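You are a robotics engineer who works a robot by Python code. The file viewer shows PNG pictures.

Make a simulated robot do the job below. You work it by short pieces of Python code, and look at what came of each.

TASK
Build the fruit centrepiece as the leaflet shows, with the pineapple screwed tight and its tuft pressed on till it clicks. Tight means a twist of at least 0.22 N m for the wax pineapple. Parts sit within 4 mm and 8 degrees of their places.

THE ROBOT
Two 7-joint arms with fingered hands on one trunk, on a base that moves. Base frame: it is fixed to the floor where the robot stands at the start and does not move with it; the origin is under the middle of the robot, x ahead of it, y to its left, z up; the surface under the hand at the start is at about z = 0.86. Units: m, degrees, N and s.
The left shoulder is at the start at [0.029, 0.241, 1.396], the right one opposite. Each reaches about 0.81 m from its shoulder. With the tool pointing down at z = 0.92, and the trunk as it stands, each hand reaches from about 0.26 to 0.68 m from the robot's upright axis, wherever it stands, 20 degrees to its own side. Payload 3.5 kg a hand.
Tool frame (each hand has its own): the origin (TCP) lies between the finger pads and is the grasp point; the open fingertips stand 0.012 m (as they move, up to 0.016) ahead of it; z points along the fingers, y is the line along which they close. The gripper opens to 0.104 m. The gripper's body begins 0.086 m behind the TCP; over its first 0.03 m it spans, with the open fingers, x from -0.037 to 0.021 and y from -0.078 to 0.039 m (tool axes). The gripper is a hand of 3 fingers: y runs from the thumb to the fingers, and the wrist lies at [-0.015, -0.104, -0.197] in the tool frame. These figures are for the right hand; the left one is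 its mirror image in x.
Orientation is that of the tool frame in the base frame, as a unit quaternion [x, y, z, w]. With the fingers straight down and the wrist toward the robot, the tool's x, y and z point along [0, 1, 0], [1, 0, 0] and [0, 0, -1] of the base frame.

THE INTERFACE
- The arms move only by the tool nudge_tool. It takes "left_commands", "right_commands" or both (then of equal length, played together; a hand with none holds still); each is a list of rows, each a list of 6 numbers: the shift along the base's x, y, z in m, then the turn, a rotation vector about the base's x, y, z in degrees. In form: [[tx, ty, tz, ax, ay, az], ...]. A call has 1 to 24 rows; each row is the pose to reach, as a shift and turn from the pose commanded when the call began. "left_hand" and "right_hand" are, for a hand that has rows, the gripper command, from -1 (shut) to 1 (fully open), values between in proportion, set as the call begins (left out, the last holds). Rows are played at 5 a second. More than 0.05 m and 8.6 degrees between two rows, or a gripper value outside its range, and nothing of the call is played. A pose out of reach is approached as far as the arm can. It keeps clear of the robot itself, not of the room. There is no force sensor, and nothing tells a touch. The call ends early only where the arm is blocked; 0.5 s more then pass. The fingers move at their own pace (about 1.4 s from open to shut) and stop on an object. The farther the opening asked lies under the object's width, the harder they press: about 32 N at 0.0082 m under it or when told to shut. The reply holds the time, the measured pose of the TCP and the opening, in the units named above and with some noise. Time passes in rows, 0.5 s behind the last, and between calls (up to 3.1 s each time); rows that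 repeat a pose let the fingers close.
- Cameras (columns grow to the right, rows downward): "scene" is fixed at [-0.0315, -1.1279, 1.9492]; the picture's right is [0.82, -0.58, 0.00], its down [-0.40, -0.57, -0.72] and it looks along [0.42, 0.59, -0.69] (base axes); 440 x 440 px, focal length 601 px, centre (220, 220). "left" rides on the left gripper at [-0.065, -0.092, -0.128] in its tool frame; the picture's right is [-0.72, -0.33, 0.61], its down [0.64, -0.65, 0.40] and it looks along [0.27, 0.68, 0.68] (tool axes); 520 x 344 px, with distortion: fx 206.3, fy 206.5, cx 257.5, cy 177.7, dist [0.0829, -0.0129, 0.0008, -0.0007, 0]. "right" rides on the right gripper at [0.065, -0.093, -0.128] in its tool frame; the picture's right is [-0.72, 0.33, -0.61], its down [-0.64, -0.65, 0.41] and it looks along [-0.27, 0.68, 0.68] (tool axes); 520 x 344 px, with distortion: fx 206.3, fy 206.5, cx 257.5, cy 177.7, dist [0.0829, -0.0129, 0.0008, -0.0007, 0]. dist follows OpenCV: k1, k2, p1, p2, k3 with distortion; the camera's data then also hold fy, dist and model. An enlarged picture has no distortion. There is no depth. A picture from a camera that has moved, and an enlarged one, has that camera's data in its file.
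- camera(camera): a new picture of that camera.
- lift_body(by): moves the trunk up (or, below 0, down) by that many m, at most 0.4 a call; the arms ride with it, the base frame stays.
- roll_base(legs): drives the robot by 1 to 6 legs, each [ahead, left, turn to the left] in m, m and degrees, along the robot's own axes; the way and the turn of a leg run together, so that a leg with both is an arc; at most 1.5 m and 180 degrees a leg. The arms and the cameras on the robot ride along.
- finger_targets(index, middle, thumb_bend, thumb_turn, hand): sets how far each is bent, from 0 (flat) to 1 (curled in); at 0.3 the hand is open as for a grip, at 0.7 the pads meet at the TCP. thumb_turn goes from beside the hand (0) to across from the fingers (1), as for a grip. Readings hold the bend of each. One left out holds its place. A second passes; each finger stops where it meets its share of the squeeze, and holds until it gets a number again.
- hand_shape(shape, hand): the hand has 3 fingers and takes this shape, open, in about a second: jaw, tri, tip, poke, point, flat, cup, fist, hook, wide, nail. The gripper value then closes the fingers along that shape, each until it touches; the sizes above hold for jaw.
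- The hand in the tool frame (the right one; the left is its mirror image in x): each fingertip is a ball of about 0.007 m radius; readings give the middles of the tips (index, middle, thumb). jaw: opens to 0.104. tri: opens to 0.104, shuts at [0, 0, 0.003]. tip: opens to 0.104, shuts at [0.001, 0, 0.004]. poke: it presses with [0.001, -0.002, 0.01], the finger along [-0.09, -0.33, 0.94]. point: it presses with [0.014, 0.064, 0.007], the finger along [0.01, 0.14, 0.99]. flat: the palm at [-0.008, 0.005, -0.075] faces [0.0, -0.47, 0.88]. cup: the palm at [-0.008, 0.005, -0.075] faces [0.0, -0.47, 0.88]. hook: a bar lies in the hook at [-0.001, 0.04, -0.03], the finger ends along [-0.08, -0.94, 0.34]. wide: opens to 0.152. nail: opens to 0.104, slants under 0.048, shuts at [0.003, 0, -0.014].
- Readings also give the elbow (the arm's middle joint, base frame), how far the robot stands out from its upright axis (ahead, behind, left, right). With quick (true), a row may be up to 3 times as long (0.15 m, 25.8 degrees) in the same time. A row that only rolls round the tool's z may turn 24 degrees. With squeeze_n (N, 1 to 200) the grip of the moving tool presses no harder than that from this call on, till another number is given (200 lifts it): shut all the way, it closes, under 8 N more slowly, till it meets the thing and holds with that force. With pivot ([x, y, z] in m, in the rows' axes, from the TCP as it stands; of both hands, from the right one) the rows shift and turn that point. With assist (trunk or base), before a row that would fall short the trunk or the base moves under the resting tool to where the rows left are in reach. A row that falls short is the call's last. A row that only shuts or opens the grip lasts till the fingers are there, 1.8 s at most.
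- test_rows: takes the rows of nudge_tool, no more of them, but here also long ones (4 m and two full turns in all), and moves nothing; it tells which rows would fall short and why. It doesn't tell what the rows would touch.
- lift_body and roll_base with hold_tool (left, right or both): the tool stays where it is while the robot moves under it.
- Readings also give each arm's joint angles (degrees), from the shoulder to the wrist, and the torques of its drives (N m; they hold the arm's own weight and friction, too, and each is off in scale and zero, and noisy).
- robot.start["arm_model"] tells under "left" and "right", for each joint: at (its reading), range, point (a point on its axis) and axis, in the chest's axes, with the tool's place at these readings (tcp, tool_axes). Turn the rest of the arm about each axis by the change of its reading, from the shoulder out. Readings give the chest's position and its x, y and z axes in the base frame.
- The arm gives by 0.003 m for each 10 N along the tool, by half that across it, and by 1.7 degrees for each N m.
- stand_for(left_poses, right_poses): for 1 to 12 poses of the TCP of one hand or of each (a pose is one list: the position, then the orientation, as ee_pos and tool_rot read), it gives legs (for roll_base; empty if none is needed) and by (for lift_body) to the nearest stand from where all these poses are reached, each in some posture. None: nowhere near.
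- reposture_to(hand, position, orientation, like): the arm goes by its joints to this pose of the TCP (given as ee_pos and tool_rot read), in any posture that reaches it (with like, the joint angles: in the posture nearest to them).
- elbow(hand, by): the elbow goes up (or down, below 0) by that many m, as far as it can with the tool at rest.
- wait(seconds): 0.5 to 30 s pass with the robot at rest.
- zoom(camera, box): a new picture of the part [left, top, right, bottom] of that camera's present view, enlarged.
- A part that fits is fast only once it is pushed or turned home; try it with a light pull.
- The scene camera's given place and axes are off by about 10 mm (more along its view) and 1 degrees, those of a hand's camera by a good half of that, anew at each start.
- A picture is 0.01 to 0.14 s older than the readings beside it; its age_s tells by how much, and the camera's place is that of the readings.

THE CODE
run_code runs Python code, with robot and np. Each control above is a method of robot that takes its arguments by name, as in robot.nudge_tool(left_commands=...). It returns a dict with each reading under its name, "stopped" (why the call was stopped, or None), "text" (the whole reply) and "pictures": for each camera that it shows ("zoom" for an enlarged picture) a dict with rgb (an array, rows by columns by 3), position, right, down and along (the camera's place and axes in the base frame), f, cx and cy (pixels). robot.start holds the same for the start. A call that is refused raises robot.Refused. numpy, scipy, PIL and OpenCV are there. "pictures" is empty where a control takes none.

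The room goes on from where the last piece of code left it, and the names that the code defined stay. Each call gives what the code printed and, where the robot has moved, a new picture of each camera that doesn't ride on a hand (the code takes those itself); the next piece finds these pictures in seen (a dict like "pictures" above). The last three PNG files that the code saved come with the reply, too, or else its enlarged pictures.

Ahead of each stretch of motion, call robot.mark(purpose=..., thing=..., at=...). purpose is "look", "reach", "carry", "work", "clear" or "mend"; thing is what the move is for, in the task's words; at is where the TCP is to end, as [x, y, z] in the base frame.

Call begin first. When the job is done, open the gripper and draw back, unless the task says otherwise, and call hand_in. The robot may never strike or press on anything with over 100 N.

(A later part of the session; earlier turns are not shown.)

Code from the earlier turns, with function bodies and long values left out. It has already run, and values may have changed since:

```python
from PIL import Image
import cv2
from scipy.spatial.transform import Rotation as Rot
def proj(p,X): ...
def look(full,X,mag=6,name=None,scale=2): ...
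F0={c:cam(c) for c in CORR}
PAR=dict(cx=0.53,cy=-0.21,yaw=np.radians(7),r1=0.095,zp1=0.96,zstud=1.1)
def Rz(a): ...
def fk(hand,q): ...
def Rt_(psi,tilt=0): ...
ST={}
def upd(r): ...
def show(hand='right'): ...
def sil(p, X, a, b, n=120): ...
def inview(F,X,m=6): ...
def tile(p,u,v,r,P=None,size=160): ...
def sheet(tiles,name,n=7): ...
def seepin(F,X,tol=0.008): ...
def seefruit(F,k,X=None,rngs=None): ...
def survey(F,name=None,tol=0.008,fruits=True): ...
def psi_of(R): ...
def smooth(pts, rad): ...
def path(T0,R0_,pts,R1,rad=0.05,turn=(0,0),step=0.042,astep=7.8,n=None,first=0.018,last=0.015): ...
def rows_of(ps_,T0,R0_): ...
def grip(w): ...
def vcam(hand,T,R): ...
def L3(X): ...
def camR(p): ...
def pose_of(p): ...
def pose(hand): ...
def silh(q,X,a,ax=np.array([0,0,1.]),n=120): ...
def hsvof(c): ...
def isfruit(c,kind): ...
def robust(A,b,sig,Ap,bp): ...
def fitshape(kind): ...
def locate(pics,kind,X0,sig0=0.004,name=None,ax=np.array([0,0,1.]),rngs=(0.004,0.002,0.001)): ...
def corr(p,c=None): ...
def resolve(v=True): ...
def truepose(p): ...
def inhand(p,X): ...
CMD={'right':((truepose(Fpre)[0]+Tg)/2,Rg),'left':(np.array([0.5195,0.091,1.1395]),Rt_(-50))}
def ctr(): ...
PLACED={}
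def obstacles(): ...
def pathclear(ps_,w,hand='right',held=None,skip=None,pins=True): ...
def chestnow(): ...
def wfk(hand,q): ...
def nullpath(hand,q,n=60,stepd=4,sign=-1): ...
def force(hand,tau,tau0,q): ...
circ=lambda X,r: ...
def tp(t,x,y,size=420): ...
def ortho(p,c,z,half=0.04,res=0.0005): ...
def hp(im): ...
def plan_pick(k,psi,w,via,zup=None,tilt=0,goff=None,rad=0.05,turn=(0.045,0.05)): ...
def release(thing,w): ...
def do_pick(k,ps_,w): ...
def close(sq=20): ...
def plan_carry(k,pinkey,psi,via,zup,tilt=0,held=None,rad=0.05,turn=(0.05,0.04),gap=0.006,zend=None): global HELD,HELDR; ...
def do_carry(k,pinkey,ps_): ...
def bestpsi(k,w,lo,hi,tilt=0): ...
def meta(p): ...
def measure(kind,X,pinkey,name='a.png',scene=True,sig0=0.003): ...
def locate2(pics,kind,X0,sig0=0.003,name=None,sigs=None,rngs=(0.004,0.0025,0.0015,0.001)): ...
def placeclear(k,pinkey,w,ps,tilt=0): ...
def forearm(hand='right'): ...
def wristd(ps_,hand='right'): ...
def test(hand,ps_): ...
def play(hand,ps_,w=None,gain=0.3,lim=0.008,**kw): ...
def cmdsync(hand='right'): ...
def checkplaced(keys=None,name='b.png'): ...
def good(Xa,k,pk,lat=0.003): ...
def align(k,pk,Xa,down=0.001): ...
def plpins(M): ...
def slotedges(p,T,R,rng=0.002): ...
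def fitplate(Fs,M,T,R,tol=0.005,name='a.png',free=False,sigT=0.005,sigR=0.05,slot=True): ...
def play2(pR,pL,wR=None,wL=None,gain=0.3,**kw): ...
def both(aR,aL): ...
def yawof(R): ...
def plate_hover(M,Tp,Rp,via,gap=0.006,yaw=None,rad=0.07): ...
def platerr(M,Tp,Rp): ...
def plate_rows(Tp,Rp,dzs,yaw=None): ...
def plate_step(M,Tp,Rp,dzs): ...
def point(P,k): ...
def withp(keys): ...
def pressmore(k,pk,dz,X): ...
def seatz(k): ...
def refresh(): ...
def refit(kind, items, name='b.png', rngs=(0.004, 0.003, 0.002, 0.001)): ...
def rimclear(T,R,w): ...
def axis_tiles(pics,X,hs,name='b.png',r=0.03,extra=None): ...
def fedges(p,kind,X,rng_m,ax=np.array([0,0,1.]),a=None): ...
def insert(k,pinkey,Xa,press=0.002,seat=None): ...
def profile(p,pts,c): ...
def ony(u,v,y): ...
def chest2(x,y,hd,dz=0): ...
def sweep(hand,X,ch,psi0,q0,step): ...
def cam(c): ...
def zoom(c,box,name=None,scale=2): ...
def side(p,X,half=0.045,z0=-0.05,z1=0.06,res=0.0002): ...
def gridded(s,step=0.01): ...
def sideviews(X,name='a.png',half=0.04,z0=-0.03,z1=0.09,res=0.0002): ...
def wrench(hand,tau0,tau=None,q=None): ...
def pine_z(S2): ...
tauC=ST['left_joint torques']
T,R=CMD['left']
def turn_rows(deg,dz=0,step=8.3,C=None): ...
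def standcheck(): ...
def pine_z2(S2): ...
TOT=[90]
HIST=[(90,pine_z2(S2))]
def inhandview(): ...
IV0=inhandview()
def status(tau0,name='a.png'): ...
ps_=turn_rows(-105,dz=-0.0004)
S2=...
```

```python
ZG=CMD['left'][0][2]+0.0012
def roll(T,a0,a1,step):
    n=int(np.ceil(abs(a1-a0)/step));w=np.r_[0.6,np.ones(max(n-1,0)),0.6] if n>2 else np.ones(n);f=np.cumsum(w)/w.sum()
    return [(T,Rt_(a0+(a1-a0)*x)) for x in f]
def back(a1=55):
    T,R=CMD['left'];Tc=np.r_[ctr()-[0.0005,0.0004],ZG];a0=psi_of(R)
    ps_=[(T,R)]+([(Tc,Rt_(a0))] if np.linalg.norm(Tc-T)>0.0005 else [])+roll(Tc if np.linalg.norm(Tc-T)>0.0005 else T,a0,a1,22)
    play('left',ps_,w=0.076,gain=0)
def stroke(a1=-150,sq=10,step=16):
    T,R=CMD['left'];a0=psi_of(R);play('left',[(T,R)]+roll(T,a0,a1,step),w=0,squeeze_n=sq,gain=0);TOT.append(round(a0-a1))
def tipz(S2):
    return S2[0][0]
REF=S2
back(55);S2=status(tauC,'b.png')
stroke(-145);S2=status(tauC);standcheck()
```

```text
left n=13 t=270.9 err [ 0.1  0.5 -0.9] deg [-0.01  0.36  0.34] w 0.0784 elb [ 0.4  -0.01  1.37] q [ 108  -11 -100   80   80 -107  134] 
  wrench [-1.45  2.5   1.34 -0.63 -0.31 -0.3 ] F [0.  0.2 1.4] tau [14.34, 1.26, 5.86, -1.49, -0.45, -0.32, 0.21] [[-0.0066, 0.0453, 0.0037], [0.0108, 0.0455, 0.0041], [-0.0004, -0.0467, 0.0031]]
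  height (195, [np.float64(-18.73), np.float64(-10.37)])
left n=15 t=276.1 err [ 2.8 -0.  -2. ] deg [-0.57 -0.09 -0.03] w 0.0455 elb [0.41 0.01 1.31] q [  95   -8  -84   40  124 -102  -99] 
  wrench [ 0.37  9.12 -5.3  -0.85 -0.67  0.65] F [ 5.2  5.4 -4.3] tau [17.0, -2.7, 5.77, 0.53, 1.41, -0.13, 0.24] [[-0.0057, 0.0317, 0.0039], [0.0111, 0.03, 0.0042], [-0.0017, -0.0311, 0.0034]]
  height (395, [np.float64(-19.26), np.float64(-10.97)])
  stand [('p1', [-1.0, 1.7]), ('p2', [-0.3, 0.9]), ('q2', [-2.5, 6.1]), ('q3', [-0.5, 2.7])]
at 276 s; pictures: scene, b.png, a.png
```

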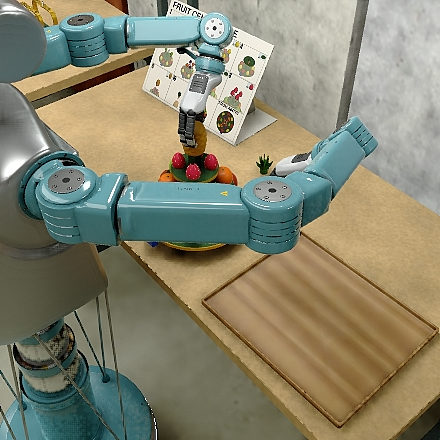

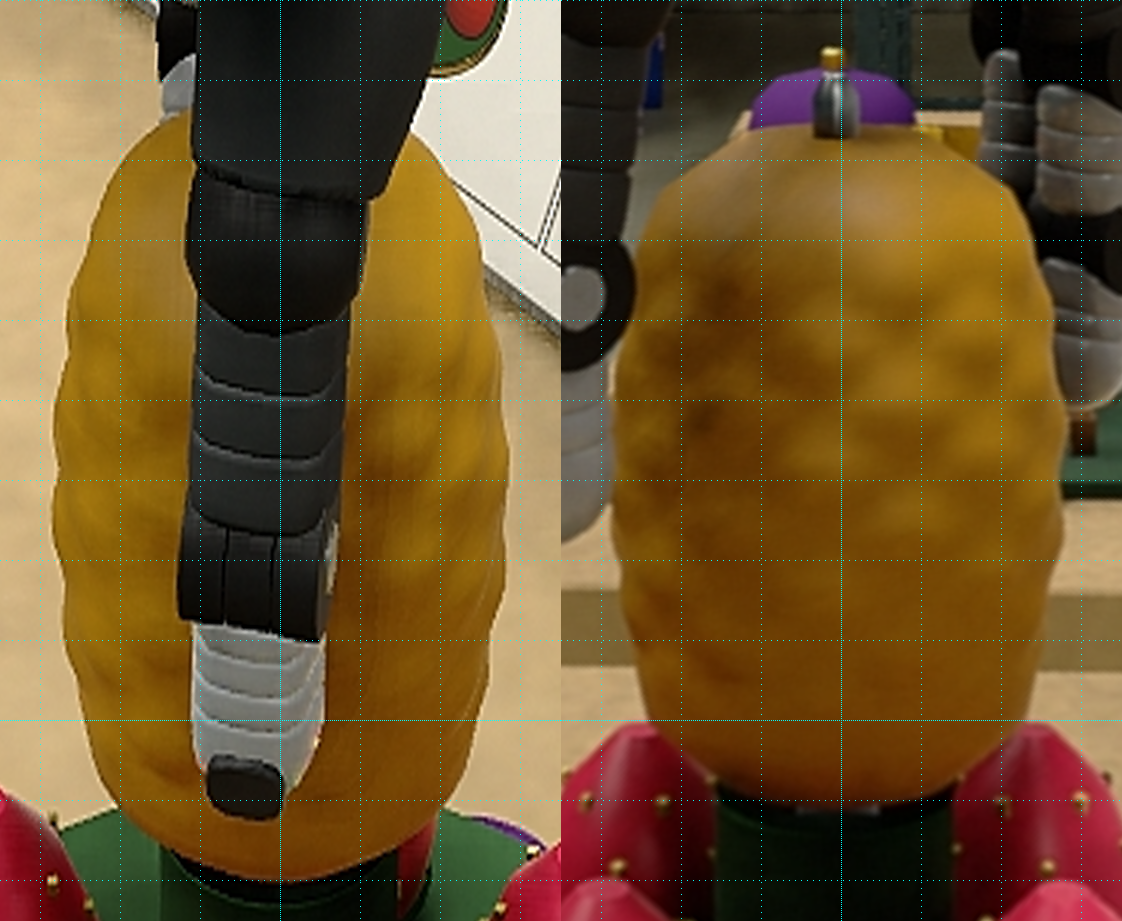

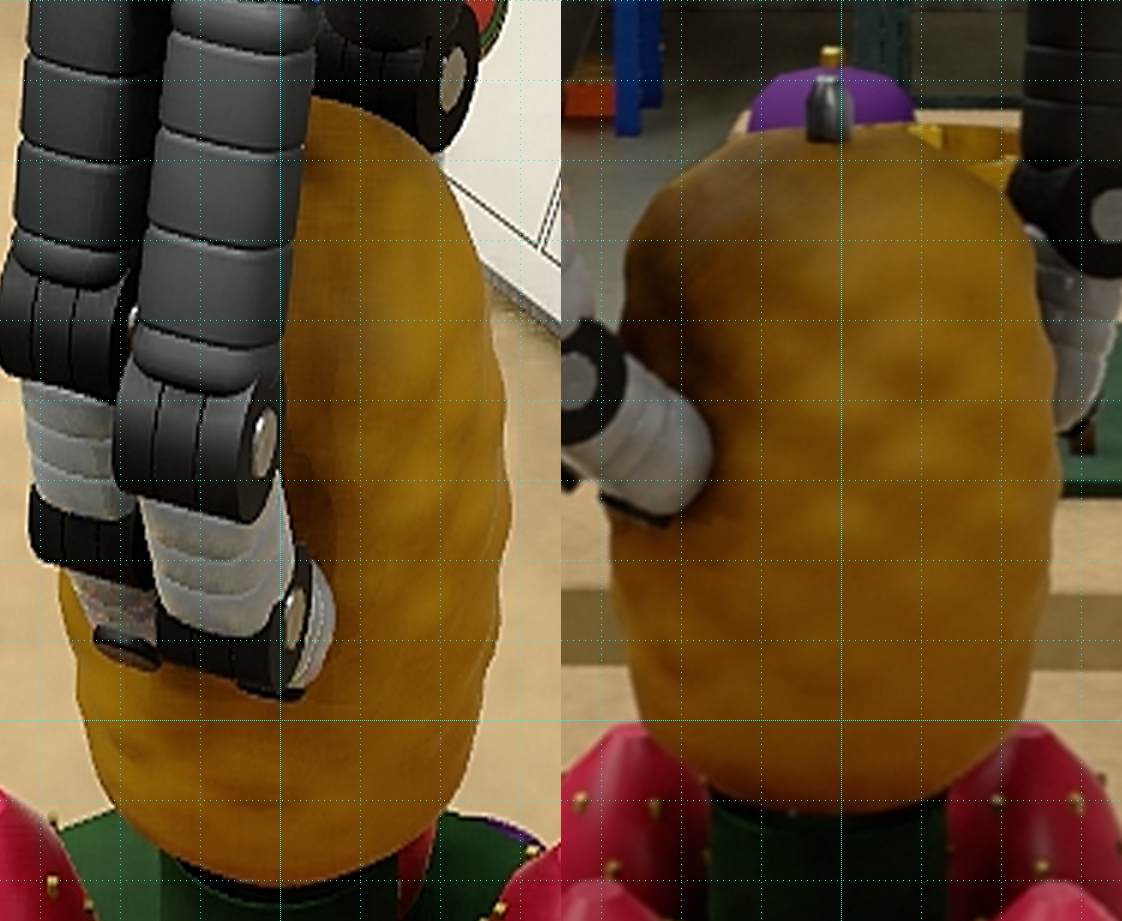

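```python
def cycle(sq=6):
    z0=HIST[-1][1][0];back(55);stroke(-145,sq);S2=status(tauC);dz=z0-HIST[-1][1][0];print('  advance %.2f'%dz);return dz
for i in range(2):
    dz=cycle()
    if dz<0.42 or abs(ST['left_joint torques'][6]-0.22)>0.12: break
standcheck()
```

```text
left n=12 t=280.1 err [-0.2  0.2 -0.7] deg [-0.18 -0.18  0.09] w 0.0749 elb [ 0.4  -0.01  1.36] q [ 106  -11  -98   80   78 -109  133] 
left n=15 t=284.8 err [-0.1 -0.  -0.7] deg [-0.98 -0.14  0.23] w 0.0473 elb [0.41 0.01 1.31] q [  95   -8  -86   41  125 -101 -100] 
  wrench [-1.27  9.01 -3.8  -1.08 -1.2   0.84] F [ 5.8  4.3 -2.5] tau [16.19, -2.49, 5.22, 0.34, 1.22, -0.43, 0.34] [[-0.006, 0.0289, 0.0029], [0.011, 0.029, 0.0031], [-0.0009, -0.0341, 0.0026]]
  height (595, [np.float64(-19.95), np.float64(-11.81)])
  advance 0.69
  stand [('p1', [-0.7, 1.8]), ('p2', [0.2, 0.5]), ('q2', [-2.2, 5.2]), ('q3', [0.1, 2.6])]
at 285 s; pictures: scene, a.png
```

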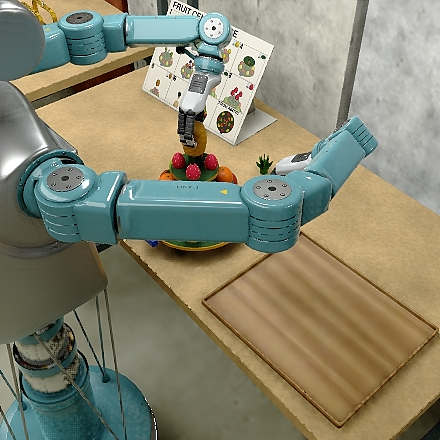

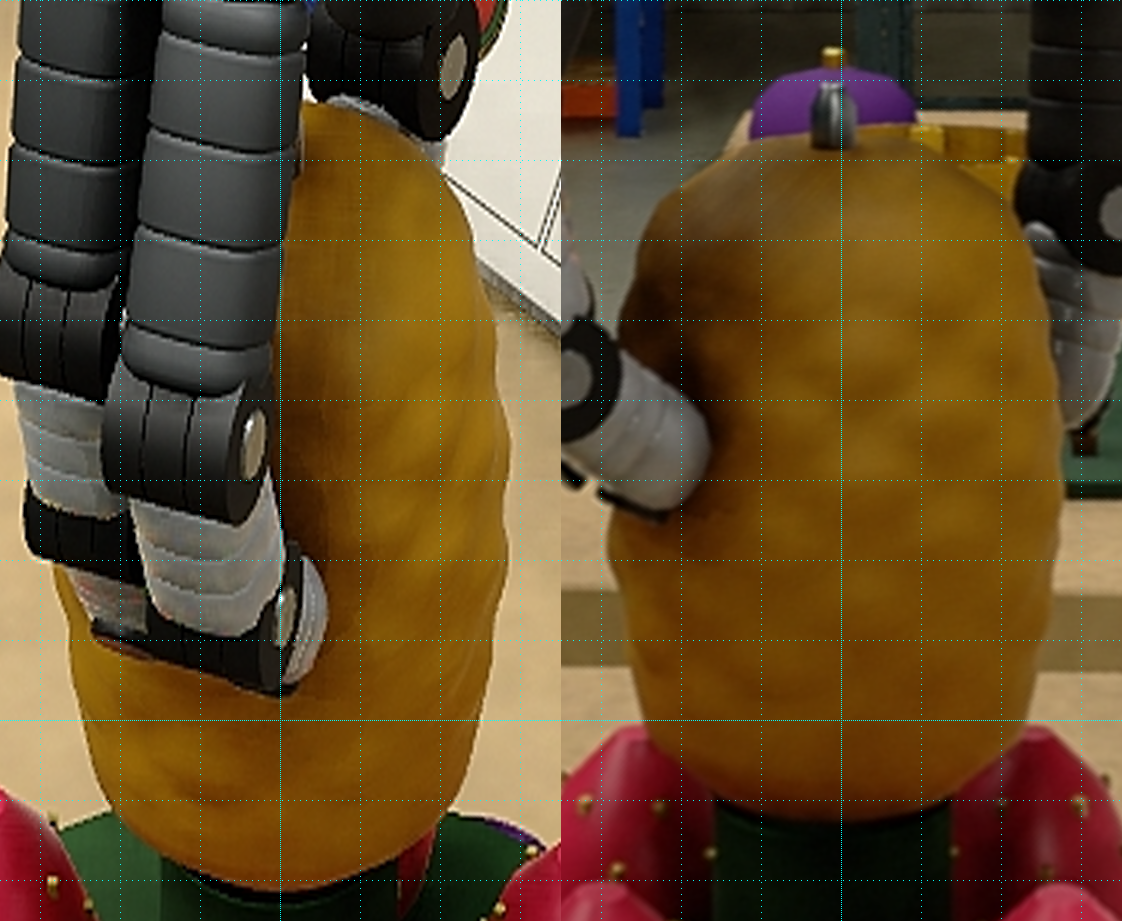

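```python
for i in range(2):
    dz=cycle()
    if dz<0.42 or ST['left_joint torques'][6]<0.08: break
standcheck()
```

```text
left n=12 t=288.8 err [-0.4  0.1 -0.3] deg [-0.04  0.25  0.09] w 0.0752 elb [ 0.4  -0.01  1.37] q [ 107  -11  -99   79   79 -108  133] 
left n=15 t=293.6 err [0.7 0.6 0.5] deg [-0.46  0.11  0.08] w 0.0468 elb [0.41 0.   1.32] q [  96   -8  -86   40  126 -102  -99] 
  wrench [ 1.14  8.77 -3.55 -0.67 -0.6   0.56] F [ 5.3  5.7 -2.7] tau [16.01, -2.66, 6.09, 0.51, 1.31, -0.09, 0.23] [[-0.0052, 0.0303, 0.0044], [0.011, 0.03, 0.0046], [-0.0006, -0.0335, 0.0031]]
  height (795, [np.float64(-20.49), np.float64(-12.47)])
  advance 0.54
left n=12 t=297.6 err [ 0.8 -0.9 -0.4] deg [-0.18 -0.18  0.09] w 0.0748 elb [ 0.4  -0.01  1.36] q [ 105  -11  -97   80   77 -109  133] 
left n=15 t=302.0 err [ 0.9 -0.2  0.1] deg [-0.92 -0.04  0.23] w 0.0468 elb [0.41 0.01 1.32] q [  95   -8  -86   41  125 -101 -100] 
  wrench [ 2.06  7.79 -3.35 -0.41 -0.42  0.39] F [ 4.8  5.  -2.5] tau [16.21, -2.28, 5.43, 0.42, 1.42, -0.01, 0.21] [[-0.0057, 0.0311, 0.0042], [0.0111, 0.0302, 0.0039], [-0.0001, -0.0325, 0.0037]]
  height (995, [np.float64(-21.02), np.float64(-12.56)])
  advance 0.53
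  stand [('p1', [-0.8, 2.0]), ('p2', [-0.2, 1.0]), ('q2', [-2.4, 6.4]), ('q3', [-0.2, 2.9])]
at 302 s; pictures: scene, a.png
```

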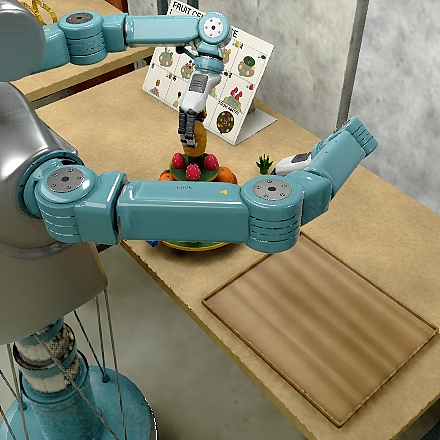

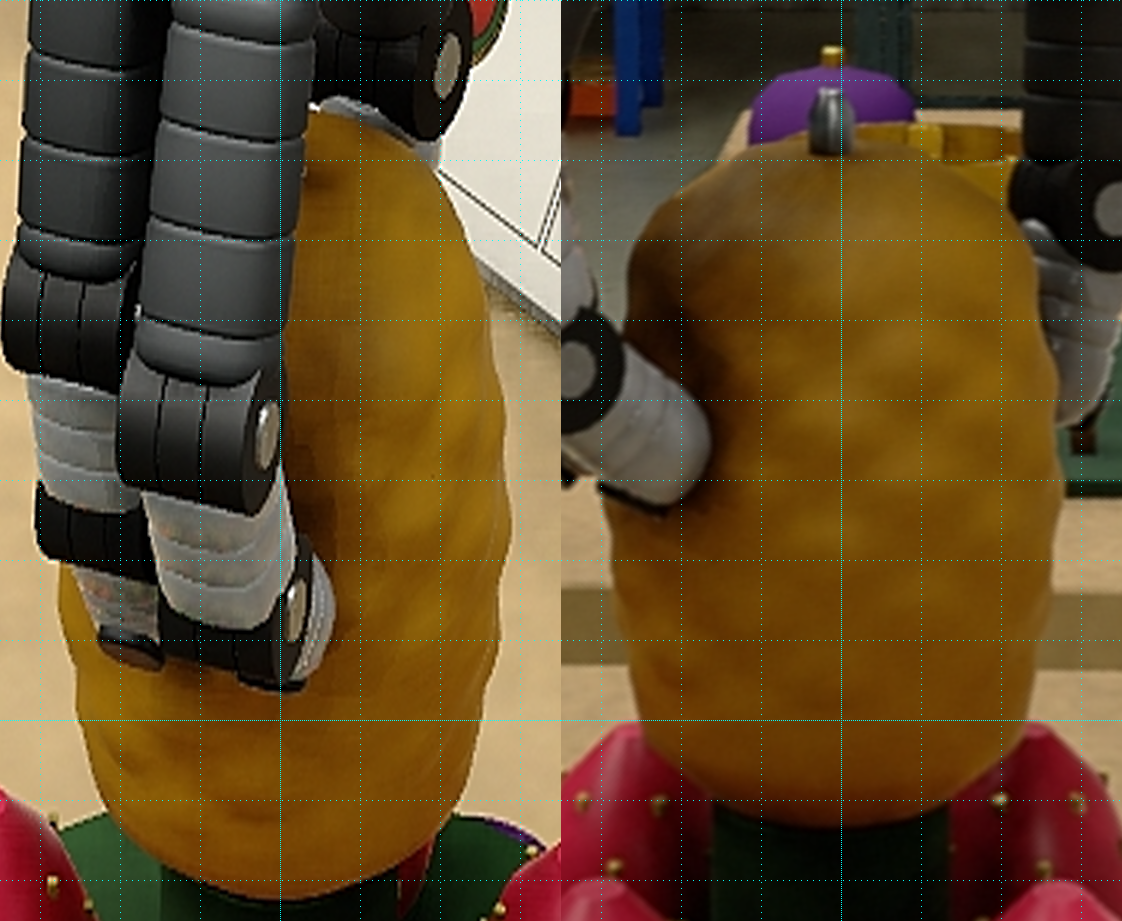

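```python
import inspect
robot.mark(purpose='work',thing='pineapple',at=[0.5443,-0.2022,float(ZG)])
dz=cycle(6); standcheck()
```

```text
left n=12 t=306.0 err [-0.8 -0.3 -1.3] deg [0.03 0.11 0.2 ] w 0.0777 elb [ 0.4  -0.01  1.36] q [ 106  -11  -98   80   78 -109  133] 
left n=15 t=310.7 err [2.5 0.3 0.9] deg [-0.62 -0.19  0.33] w 0.0474 elb [0.41 0.01 1.32] q [  95   -8  -86   40  125 -101 -100] 
  wrench [ 0.    9.43 -2.18 -0.87 -0.95  0.7 ] F [ 5.8  5.6 -1.2] tau [15.34, -2.86, 5.59, 0.52, 1.22, -0.19, 0.28] [[-0.0067, 0.0306, 0.0039], [0.0111, 0.0305, 0.0047], [-0.0019, -0.0321, 0.0031]]
  height (1195, [np.float64(-21.57), np.float64(-13.76)])
  advance 0.55
  stand [('p1', [-0.7, 1.2]), ('p2', [-0.2, 0.3]), ('q2', [-2.1, 5.1]), ('q3', [-0.1, 2.3])]
at 311 s; pictures: scene, a.png
```

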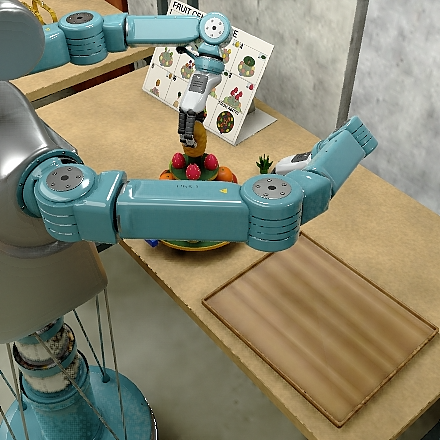

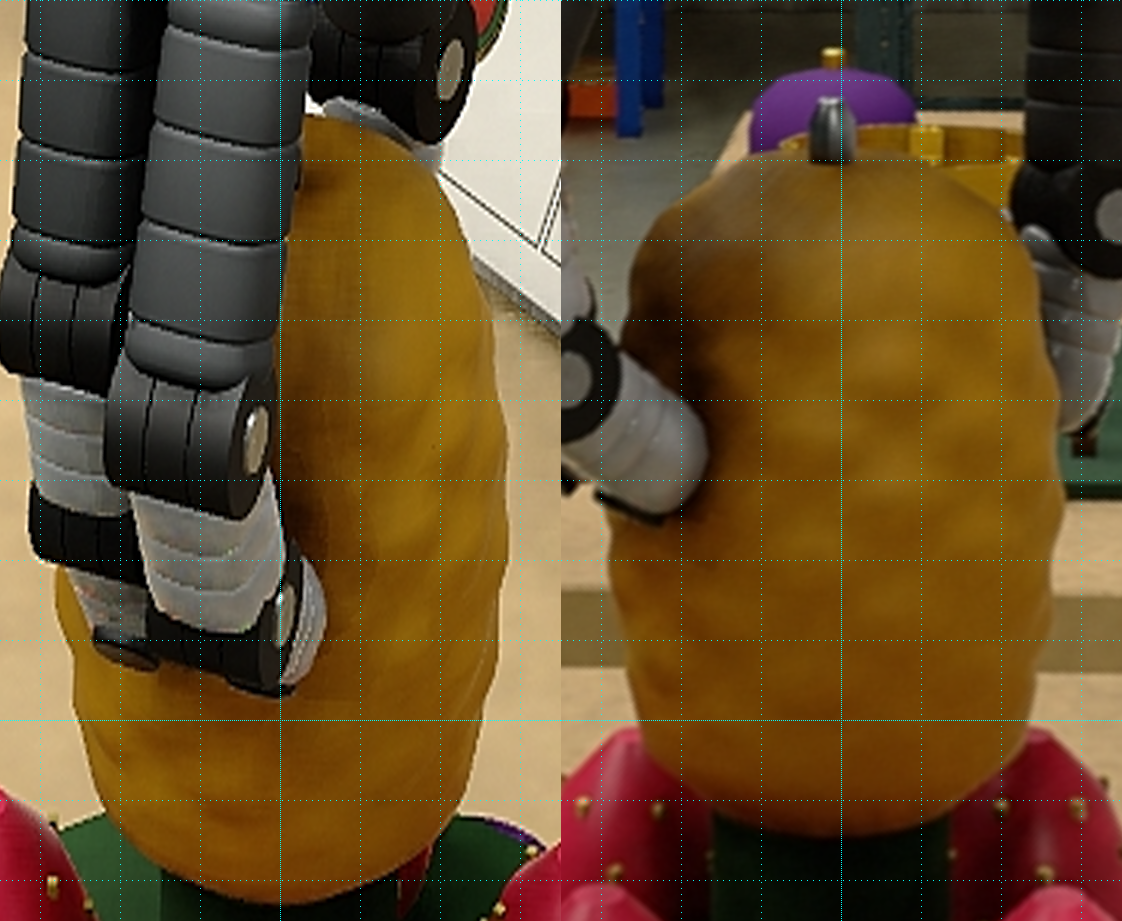

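```python
z0=HIST[-1][1][0]
back(55); standcheck(); tauOpen=list(ST['left_joint torques']); print(tauOpen)
stroke(-145,6); S2=status(tauC); print('advance',z0-HIST[-1][1][0]); standcheck()
```

```text
left n=12 t=314.7 err [ 1.3  0.7 -0.6] deg [-0.4  -0.12  0.2 ] w 0.0751 elb [ 0.41 -0.01  1.36] q [ 105  -11  -97   80   77 -109  133] 
  stand [('p1', [-0.9, 2.3]), ('p2', [0.1, 1.1]), ('q2', [-2.7, 5.8]), ('q3', [-0.1, 3.0])]
[14.0, 0.69, 6.05, -1.69, -0.52, -0.33, 0.21]
left n=15 t=319.3 err [ 1.2  0.6 -0.7] deg [-0.81  0.42  0.23] w 0.0469 elb [0.41 0.01 1.32] q [  95   -8  -86   40  125 -102 -100] 
  wrench [ 0.66 10.78 -2.98 -0.82 -0.7   0.66] F [ 5.5  7.  -1.9] tau [16.01, -3.51, 5.39, 0.78, 1.52, 0.15, 0.2] [[-0.0056, 0.0296, 0.0039], [0.0106, 0.0279, 0.004], [-0.0018, -0.0324, 0.0033]]
  height (1395, [np.float64(-22.1), np.float64(-13.48)])
advance 0.5300000000000011
  stand [('p1', [-1.5, 2.3]), ('p2', [-0.5, 1.1]), ('q2', [-2.9, 6.5]), ('q3', [-0.6, 3.1])]
at 319 s; pictures: scene, a.png
```

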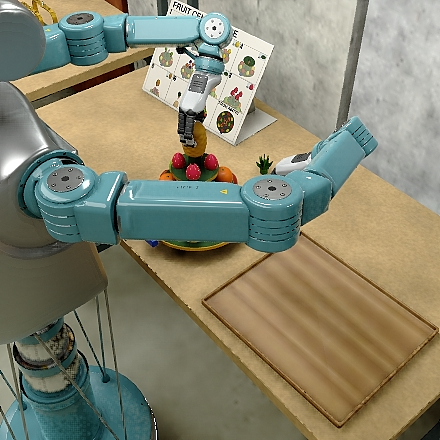

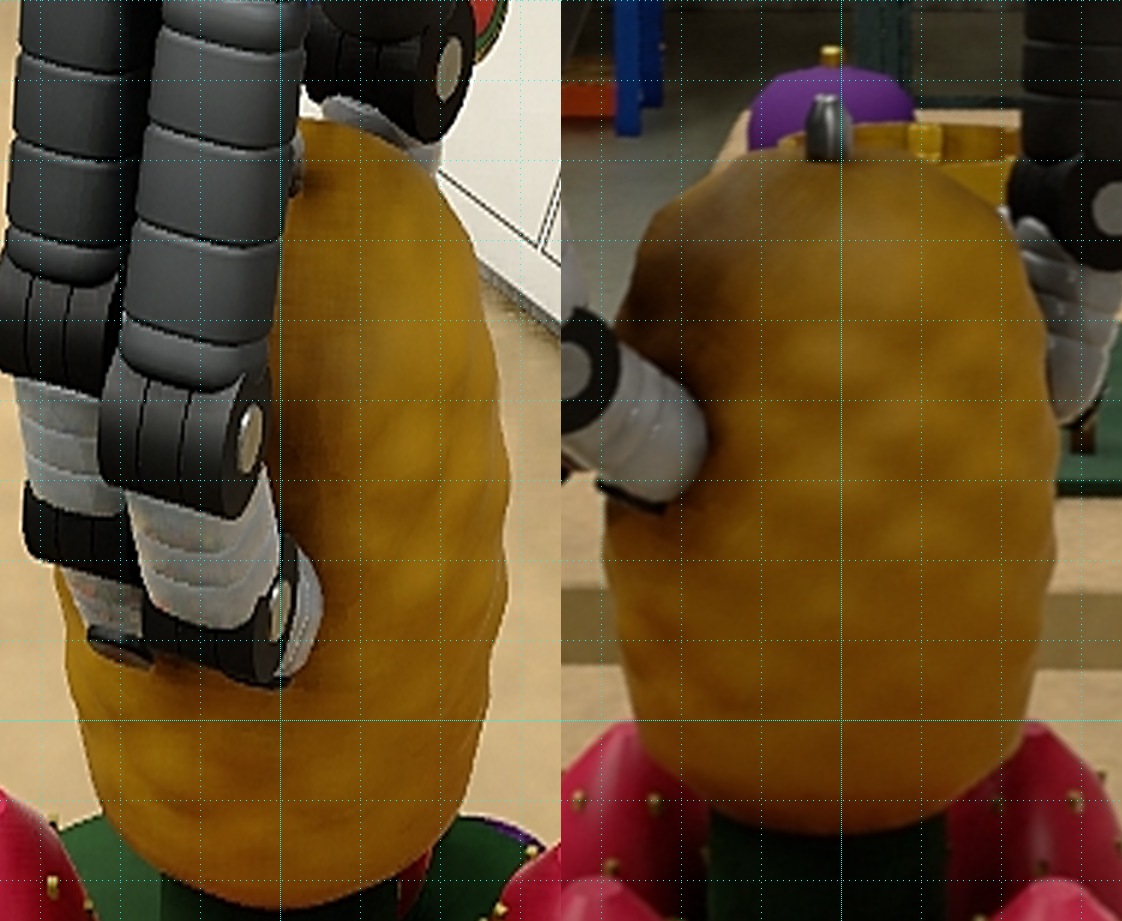

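```python
z0=HIST[-1][1][0]
back(55); standcheck(); tauOpen=list(ST['left_joint torques']); print(tauOpen)
stroke(-145,6); S2=status(tauC); print('advance',z0-HIST[-1][1][0]); standcheck()
```

```text
left n=12 t=323.3 err [ 0.8  0.4 -0.7] deg [-0.18  0.18 -0.17] w 0.0754 elb [ 0.4  -0.01  1.36] q [ 107  -11  -98   80   79 -108  133] 
  stand [('p1', [-0.5, 2.1]), ('p2', [-0.0, 1.5]), ('q2', [-2.9, 6.2]), ('q3', [-0.2, 3.7])]
[14.61, 1.32, 6.12, -1.5, -0.42, -0.24, 0.21]
left n=15 t=328.2 err [ 0.1  1.7 -0.1] deg [-0.71  0.37  0.49] w 0.0457 elb [0.41 0.01 1.32] q [  96   -8  -86   40  126 -101  -99] 
  wrench [-6.89 12.99 -4.15 -1.09 -1.12  1.12] F [ 0.9  8.4 -3.1] tau [17.27, -3.15, 5.87, 0.03, 1.06, 0.89, -0.15] [[-0.0057, 0.0298, 0.004], [0.0106, 0.0293, 0.0045], [-0.0049, -0.032, 0.0027]]
  height (1595, [np.float64(-22.59), np.float64(-14.38)])
advance 0.48999999999999844
  stand [('p1', [-0.8, 1.7]), ('p2', [0.1, 0.4]), ('q2', [-2.2, 6.0]), ('q3', [-0.3, 2.5])]
at 328 s; pictures: scene, a.png
```

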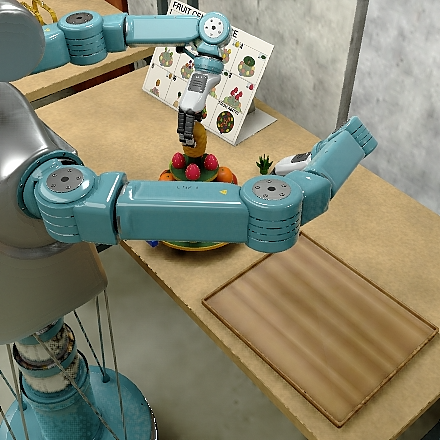

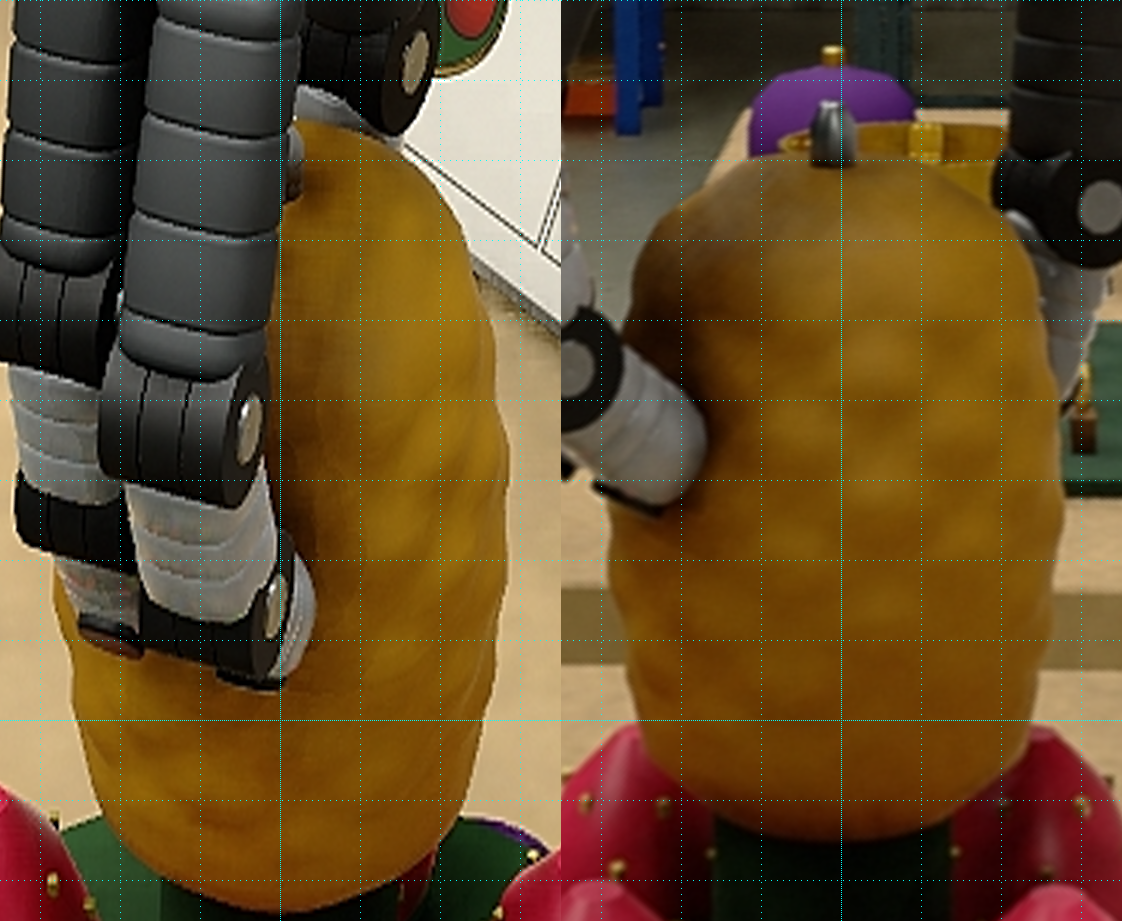

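```python
r=robot.camera(camera='left')
print([k for k in r.keys()])
print(r['text'][:1500])
```

```text
['stopped', 'text', 'taken', 'pictures']
taken
at 328 s; pictures: none, as the robot has not moved
```

```python
TT=[list(ST['left_joint torques'])];FT=[]
for i in range(3):
    r=robot.wait(seconds=0.5);upd(r);TT.append(list(ST['left_joint torques']));print(ST['left_joint torques'],ST['left_fingertips'],ST['left_ee_pos'],ST['left_bend'],round(psi_of(Rot.from_quat(ST['left_tool_rot'])),2))
tauT=np.mean(TT,0);print(tauT.round(2))
free=np.array([16.1,-2.5,5.6,0.45,1.35,-0.05,0.22])
print('vs free',wrench('left',free,tauT), 'vs tauC',wrench('left',tauC,tauT), tauC)
q=ST['left_joint angles'];cp,cR=chestnow();p,Rm,P,ax=fk('left',q)
print('axes',(ax@cR.T).round(2));print('lever',(np.cross(ax,p-P)@cR.T).round(3))
inhandview()
```

```text
[17.1, -2.6, 6.46, 0.45, 1.2, 0.71, 0.0] [[-0.0057, 0.0298, 0.004], [0.0106, 0.0293, 0.0045], [-0.0037, -0.0324, 0.0027]] [0.5435, -0.2009, 1.1365] [0.52, 0.53, 0.52, 0.98] -144.52
[16.78, -2.51, 6.19, 0.47, 1.25, 0.64, -0.06] [[-0.0057, 0.0298, 0.004], [0.0106, 0.0293, 0.0045], [-0.0037, -0.0324, 0.0027]] [0.5435, -0.2008, 1.1366] [0.52, 0.53, 0.52, 0.98] -144.62
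[16.89, -2.72, 6.27, 0.44, 1.23, 0.61, -0.06] [[-0.0057, 0.0298, 0.004], [0.0106, 0.0293, 0.0045], [-0.0037, -0.0324, 0.0027]] [0.5435, -0.2008, 1.1366] [0.52, 0.53, 0.52, 0.98] -144.62
[17.01 -2.74  6.2   0.35  1.18  0.71 -0.07]
vs free [-1.63  1.47 -0.69  0.09  0.45  0.01] vs tauC [-0.39  9.93 -4.   -0.5  -0.12  0.52] [14.67, 1.88, 6.49, -1.39, -0.6, -0.3, 0.27]
axes [[ 0.14 -0.99  0.  ]
 [-0.04 -0.    1.  ]
 [-1.   -0.01 -0.04]
 [ 0.04 -0.06 -1.  ]
 [-0.76  0.65 -0.07]
 [-0.55 -0.58  0.6 ]
 [ 0.49  0.36  0.79]]
lever [[ 0.165  0.024  0.4  ]
 [ 0.236  0.431  0.01 ]
 [-0.007 -0.182  0.238]
 [-0.198 -0.129  0.   ]
 [-0.131 -0.143  0.099]
 [ 0.145 -0.164 -0.027]
 [-0.03   0.022  0.009]]
at 330 s; pictures: scene, 1411_zoom.png
```

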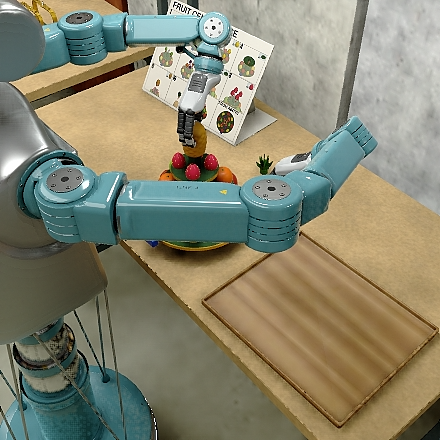

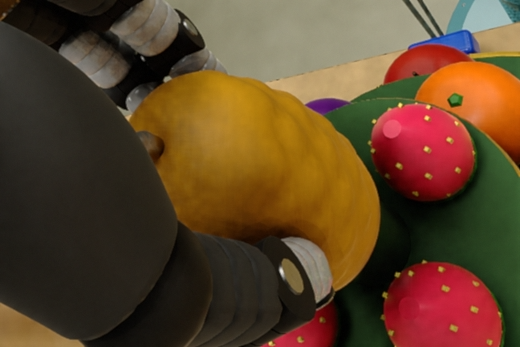

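```python
def taus(n=3,first=True):
    L=[list(ST['left_joint torques'])] if first else []
    for i in range(n):
        r=robot.wait(seconds=0.5);upd(r);L.append(list(ST['left_joint torques']))
    print(np.array(L));return np.mean(L,0)
tauT=np.mean(TT[1:],0)
SA=S2
T,R=CMD['left']
play('left',[(T,R)],w=0.076,gain=0)
tauU=taus(2)
print(ST['left_fingertips'],ST['left_ee_pos'])
print('d',(tauU-tauT).round(2),'wrench',wrench('left',tauU,tauT))
def wz(tau0,tau,q=None):
    q=ST['left_joint angles'] if q is None else q
    cp,cR=chestnow();p,Rm,P,ax=fk('left',q);J=np.vstack([(np.cross(ax,p-P)@cR.T).T,(ax@cR.T).T]);d=np.array(tau0)-np.array(tau);w=np.array([1,1,1,1,3,3,6.])
    A=J.T[:,[0,1,2,5]];x=np.linalg.lstsq(A*w[:,None],d*w,rcond=None)[0];return x.round(2),(d-A@x).round(2)
print(wz(tauU,tauT))
```

```text
left n=1 t=331.2 err [-0.4  0.3 -1.1] deg [-0.1   0.05 -0.03] w 0.0785 elb [0.41 0.   1.32] q [  96   -8  -86   41  126 -102  -99] 
[[16.92 -0.02  5.08 -0.28  0.53 -0.13  0.27]
 [16.88  0.23  5.04 -0.35  0.53 -0.1   0.26]
 [16.82 -0.28  5.04 -0.42  0.53 -0.13  0.26]]
[[-0.0062, 0.0448, 0.0049], [0.0112, 0.0445, 0.0046], [0.0005, -0.0458, 0.0028]] [0.5434, -0.2022, 1.1355]
d [-0.05  2.59 -1.25 -0.8  -0.7  -0.77  0.3 ] wrench [-1.74  6.09 -0.47 -0.19 -0.23  0.37]
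(array([-0.4 ,  5.33, -0.3 ,  0.23]), array([ 0.01,  0.16, -0.2 ,  0.03,  0.06,  0.02, -0.01]))
at 332 s; pictures: scene
```

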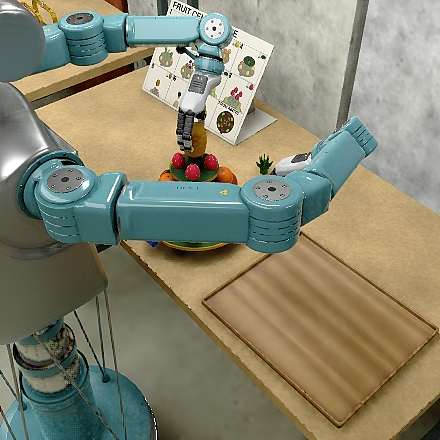

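```python
T,R=CMD['left']
play('left',roll(T,-145,-115,16),w=0.076,gain=0)
tauB=taus(1)
V0=sideviews(point(PAR,'stud'),name='a.png',half=0.035,z0=-0.025,z1=0.09,res=0.000125)
T,R=CMD['left']
play('left',[(T,R),(T,Rt_(-119)),(T,Rt_(-124))],w=0,squeeze_n=10,gain=0)
t1=taus(2);print(ST['left_fingertips'],ST['left_ee_pos'])
def base_at(psi):
    f=(psi+115)/(-30);b=tauB*(1-f)+tauU*f;b[6]=tauU[6];return b
print('twist',wz(base_at(-124),t1))
V1=sideviews(point(PAR,'stud'),name='a.png',half=0.035,z0=-0.025,z1=0.09,res=0.000125);print(pine_z2(V0),pine_z2(V1))
Image.fromarray(np.hstack([gridded(V0[1]),gridded(V1[1])])).save('a.png');standcheck();H1=inhandview()
```

```text
left n=2 t=333.1 err [ 0.5 -0.1 -1.9] deg [ 0.14  0.09 -0.18] w 0.0783 elb [0.4  0.08 1.31] q [ 96   7 -87  66 124 -78 -67] 
[[ 1.603e+01  3.900e-01  7.030e+00 -4.900e-01  6.100e-01  2.100e-01
   2.100e-01]
 [ 1.634e+01 -1.000e-02  6.720e+00 -6.400e-01  5.600e-01  1.700e-01
   2.400e-01]]
left n=3 t=336.2 err [ 1.4 -0.8 -0.4] deg [0.03 0.11 0.39] w 0.0443 elb [0.41 0.06 1.31] q [ 95   3 -86  59 125 -85 -76] 
[[15.91 -0.53  6.24 -0.09  0.62 -0.65  0.08]
 [17.04  0.25  5.8   0.35  0.56 -0.5   0.14]
 [16.94  0.36  6.13  0.07  0.47 -0.32  0.06]]
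[[-0.0041, 0.0283, 0.0041], [0.0117, 0.0275, 0.0037], [-0.0022, -0.0332, 0.0035]] [0.5422, -0.2031, 1.1364]
twist (array([ 1.11, -1.5 , -0.39,  0.3 ]), array([-0.23,  0.18,  0.11, -0.22,  0.06,  0.  , -0.01]))
[np.float64(-22.46), np.float64(-14.06)] [np.float64(-22.59), np.float64(-14.17)]
  stand [('p1', [-0.8, 2.2]), ('p2', [0.0, 1.2]), ('q2', [-2.3, 6.5]), ('q3', [-0.7, 3.2])]
at 337 s; pictures: scene, a.png
```

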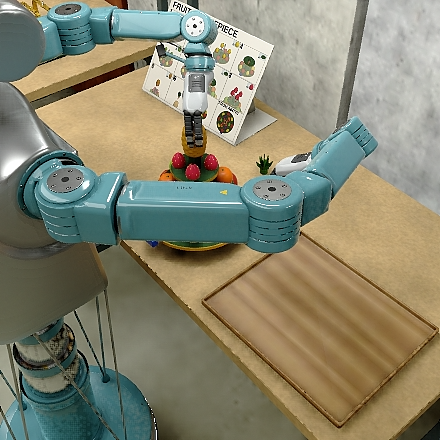

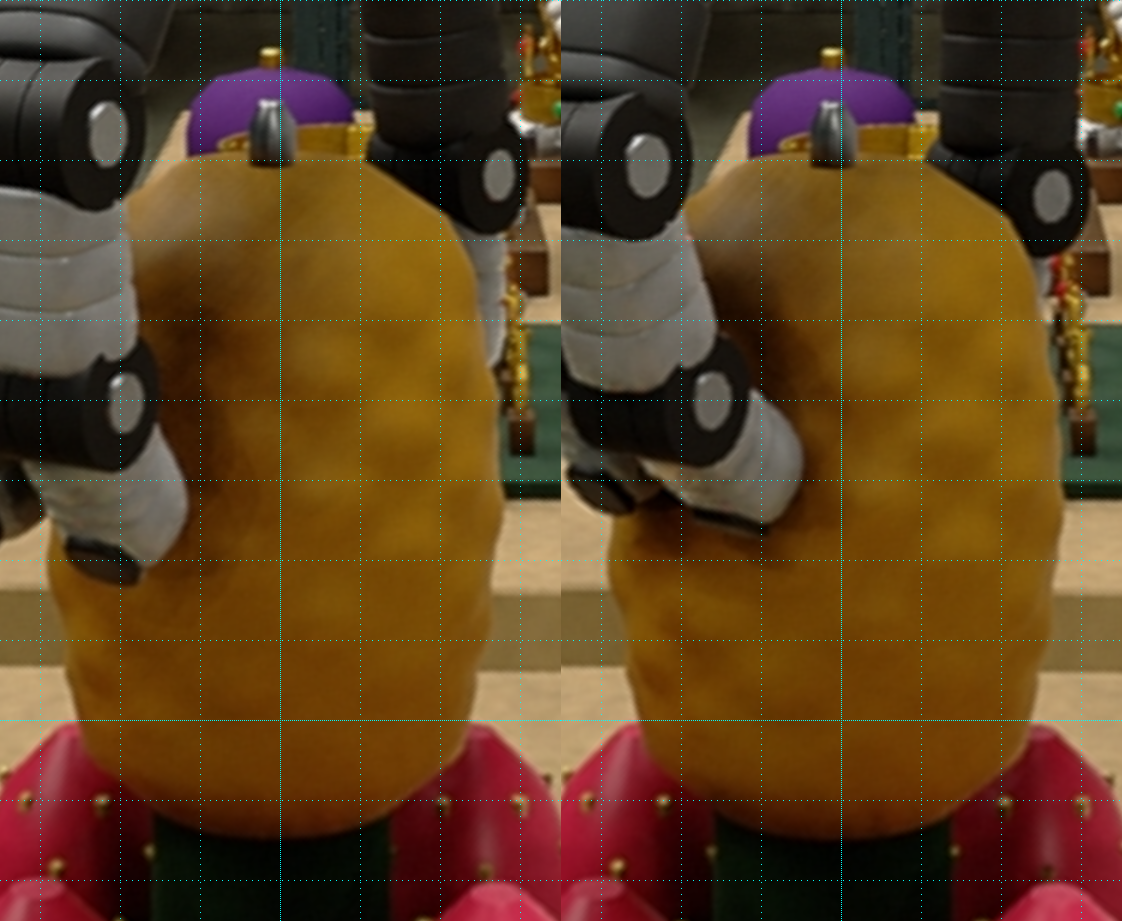

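```python
T,R=CMD['left']
play('left',[(T,Rt_(-128)),(T,Rt_(-132))],gain=0)
t2=taus(2);print(ST['left_fingertips'],ST['left_ee_pos'])
print('twist',wz(base_at(-132),t2))
V2=sideviews(point(PAR,'stud'),name='a.png',half=0.035,z0=-0.025,z1=0.09,res=0.000125);print(pine_z2(V2))
def texshift(A,B):
    out=[]
    for (r0,r1,c0,c1) in [(320,560,300,450),(560,720,230,420)]:
        f=lambda S:(lambda g:cv2.GaussianBlur(g,(0,0),3)-cv2.GaussianBlur(g,(0,0),22))(S[1][0][...,:2].astype(np.float32).sum(2))
        a=f(A)[r0:r1,c0:c1];b=f(B)[r0-10:r1+10,c0-70:c1+30]
        m=cv2.matchTemplate(b,a,cv2.TM_CCOEFF_NORMED);i,j=np.unravel_index(m.argmax(),m.shape);out.append((round(float(np.degrees((j-70)*0.000125/0.03)),1),int(i-10),round(float(m.max()),2)))
    return out
print('rot deg',texshift(V0,V1),texshift(V0,V2))
Image.fromarray(np.hstack([gridded(V1[1]),gridded(V2[1])])).save('a.png');standcheck();H2=inhandview()
```

```text
left n=2 t=337.9 err [-1.7 -0.  -0.1] deg [-0.21  0.08  0.67] w 0.0442 elb [0.41 0.04 1.31] q [ 95  -1 -85  53 125 -91 -84] 
[[16.95 -0.85  6.25 -0.31  0.41 -0.21 -0.11]
 [17.27 -0.04  6.    0.1   0.48 -0.04 -0.05]
 [17.1  -0.3   6.06 -0.13  0.46 -0.05 -0.08]]
[[-0.0065, 0.0282, 0.0041], [0.0117, 0.0275, 0.0037], [-0.0015, -0.0331, 0.0027]] [0.5421, -0.2027, 1.1365]
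twist (array([-0.93,  0.1 , -0.6 ,  0.41]), array([-0.14,  0.24, -0.05, -0.12,  0.08,  0.02, -0.01]))
[np.float64(-22.58), np.float64(-14.38)]
rot deg [(-2.4, 4, 0.94), (-1.9, 2, 0.85)] [(-7.9, 7, 0.91), (-8.8, 3, 0.79)]
  stand [('p1', [-0.7, 2.1]), ('p2', [0.1, 0.9]), ('q2', [-2.1, 6.3]), ('q3', [-0.3, 2.7])]
at 339 s; pictures: scene, a.png
```

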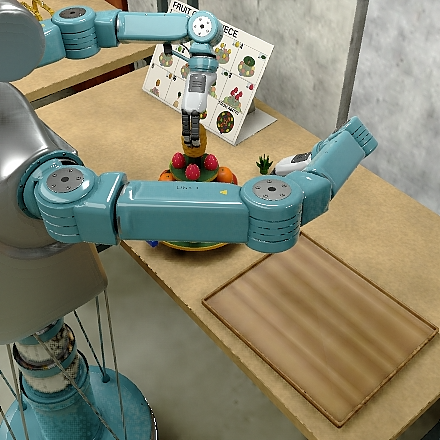

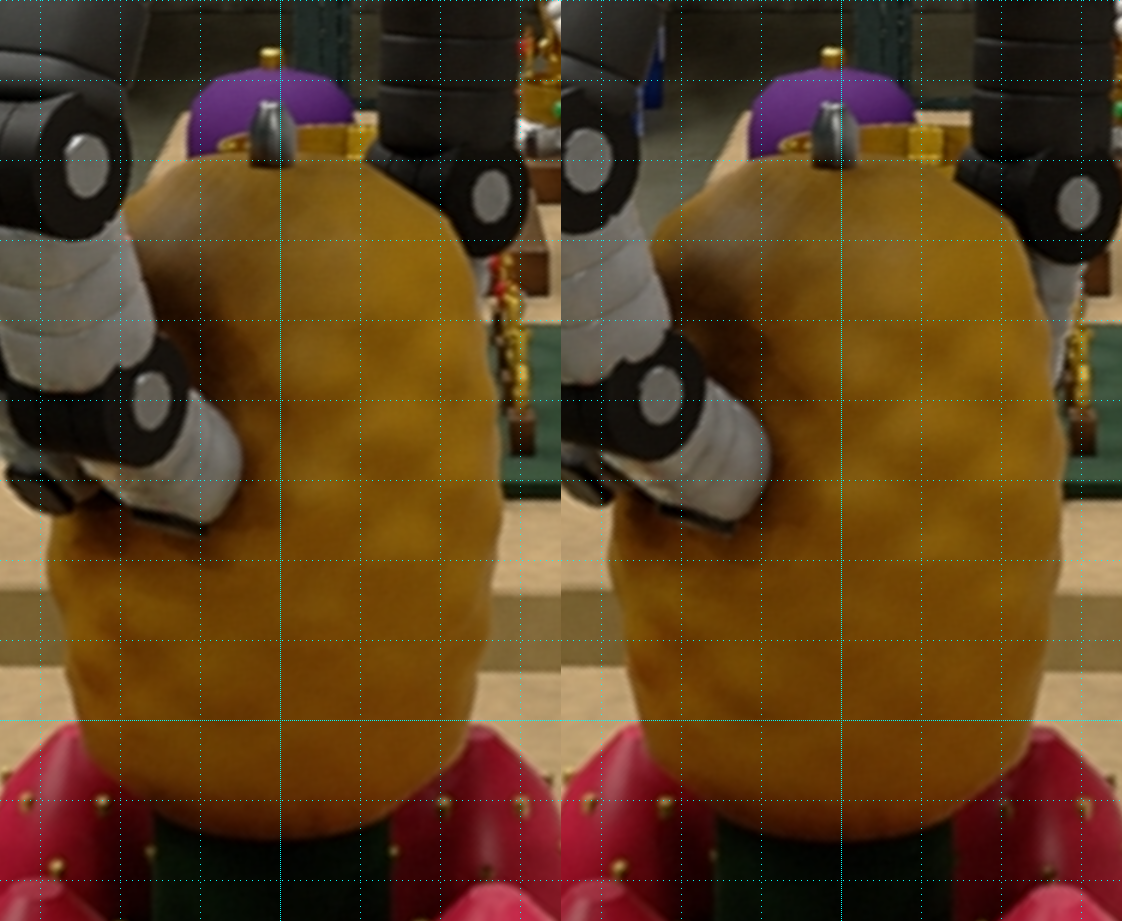

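```python
TU=np.array([0.8068,-0.1395,0.860])
FR=cam('right');print(proj(corr(FR),TU) if True else '')
pa=look(F0['scene'],TU+[0,0,0.028],6);pb=look(FR,TU+[0,0,0.028],6)
S=[side(p_,TU,0.035,-0.008,0.068,0.000125) for p_ in (pa,pb)]
Image.fromarray(np.hstack([gridded(s) for s in S])).save('a.png')
Image.fromarray(FR['rgb']).resize((1040,688),Image.LANCZOS).save('b.png')
```

```text
[[308.16598749 234.31998673]]
at 339 s; pictures: a.png, b.png
```

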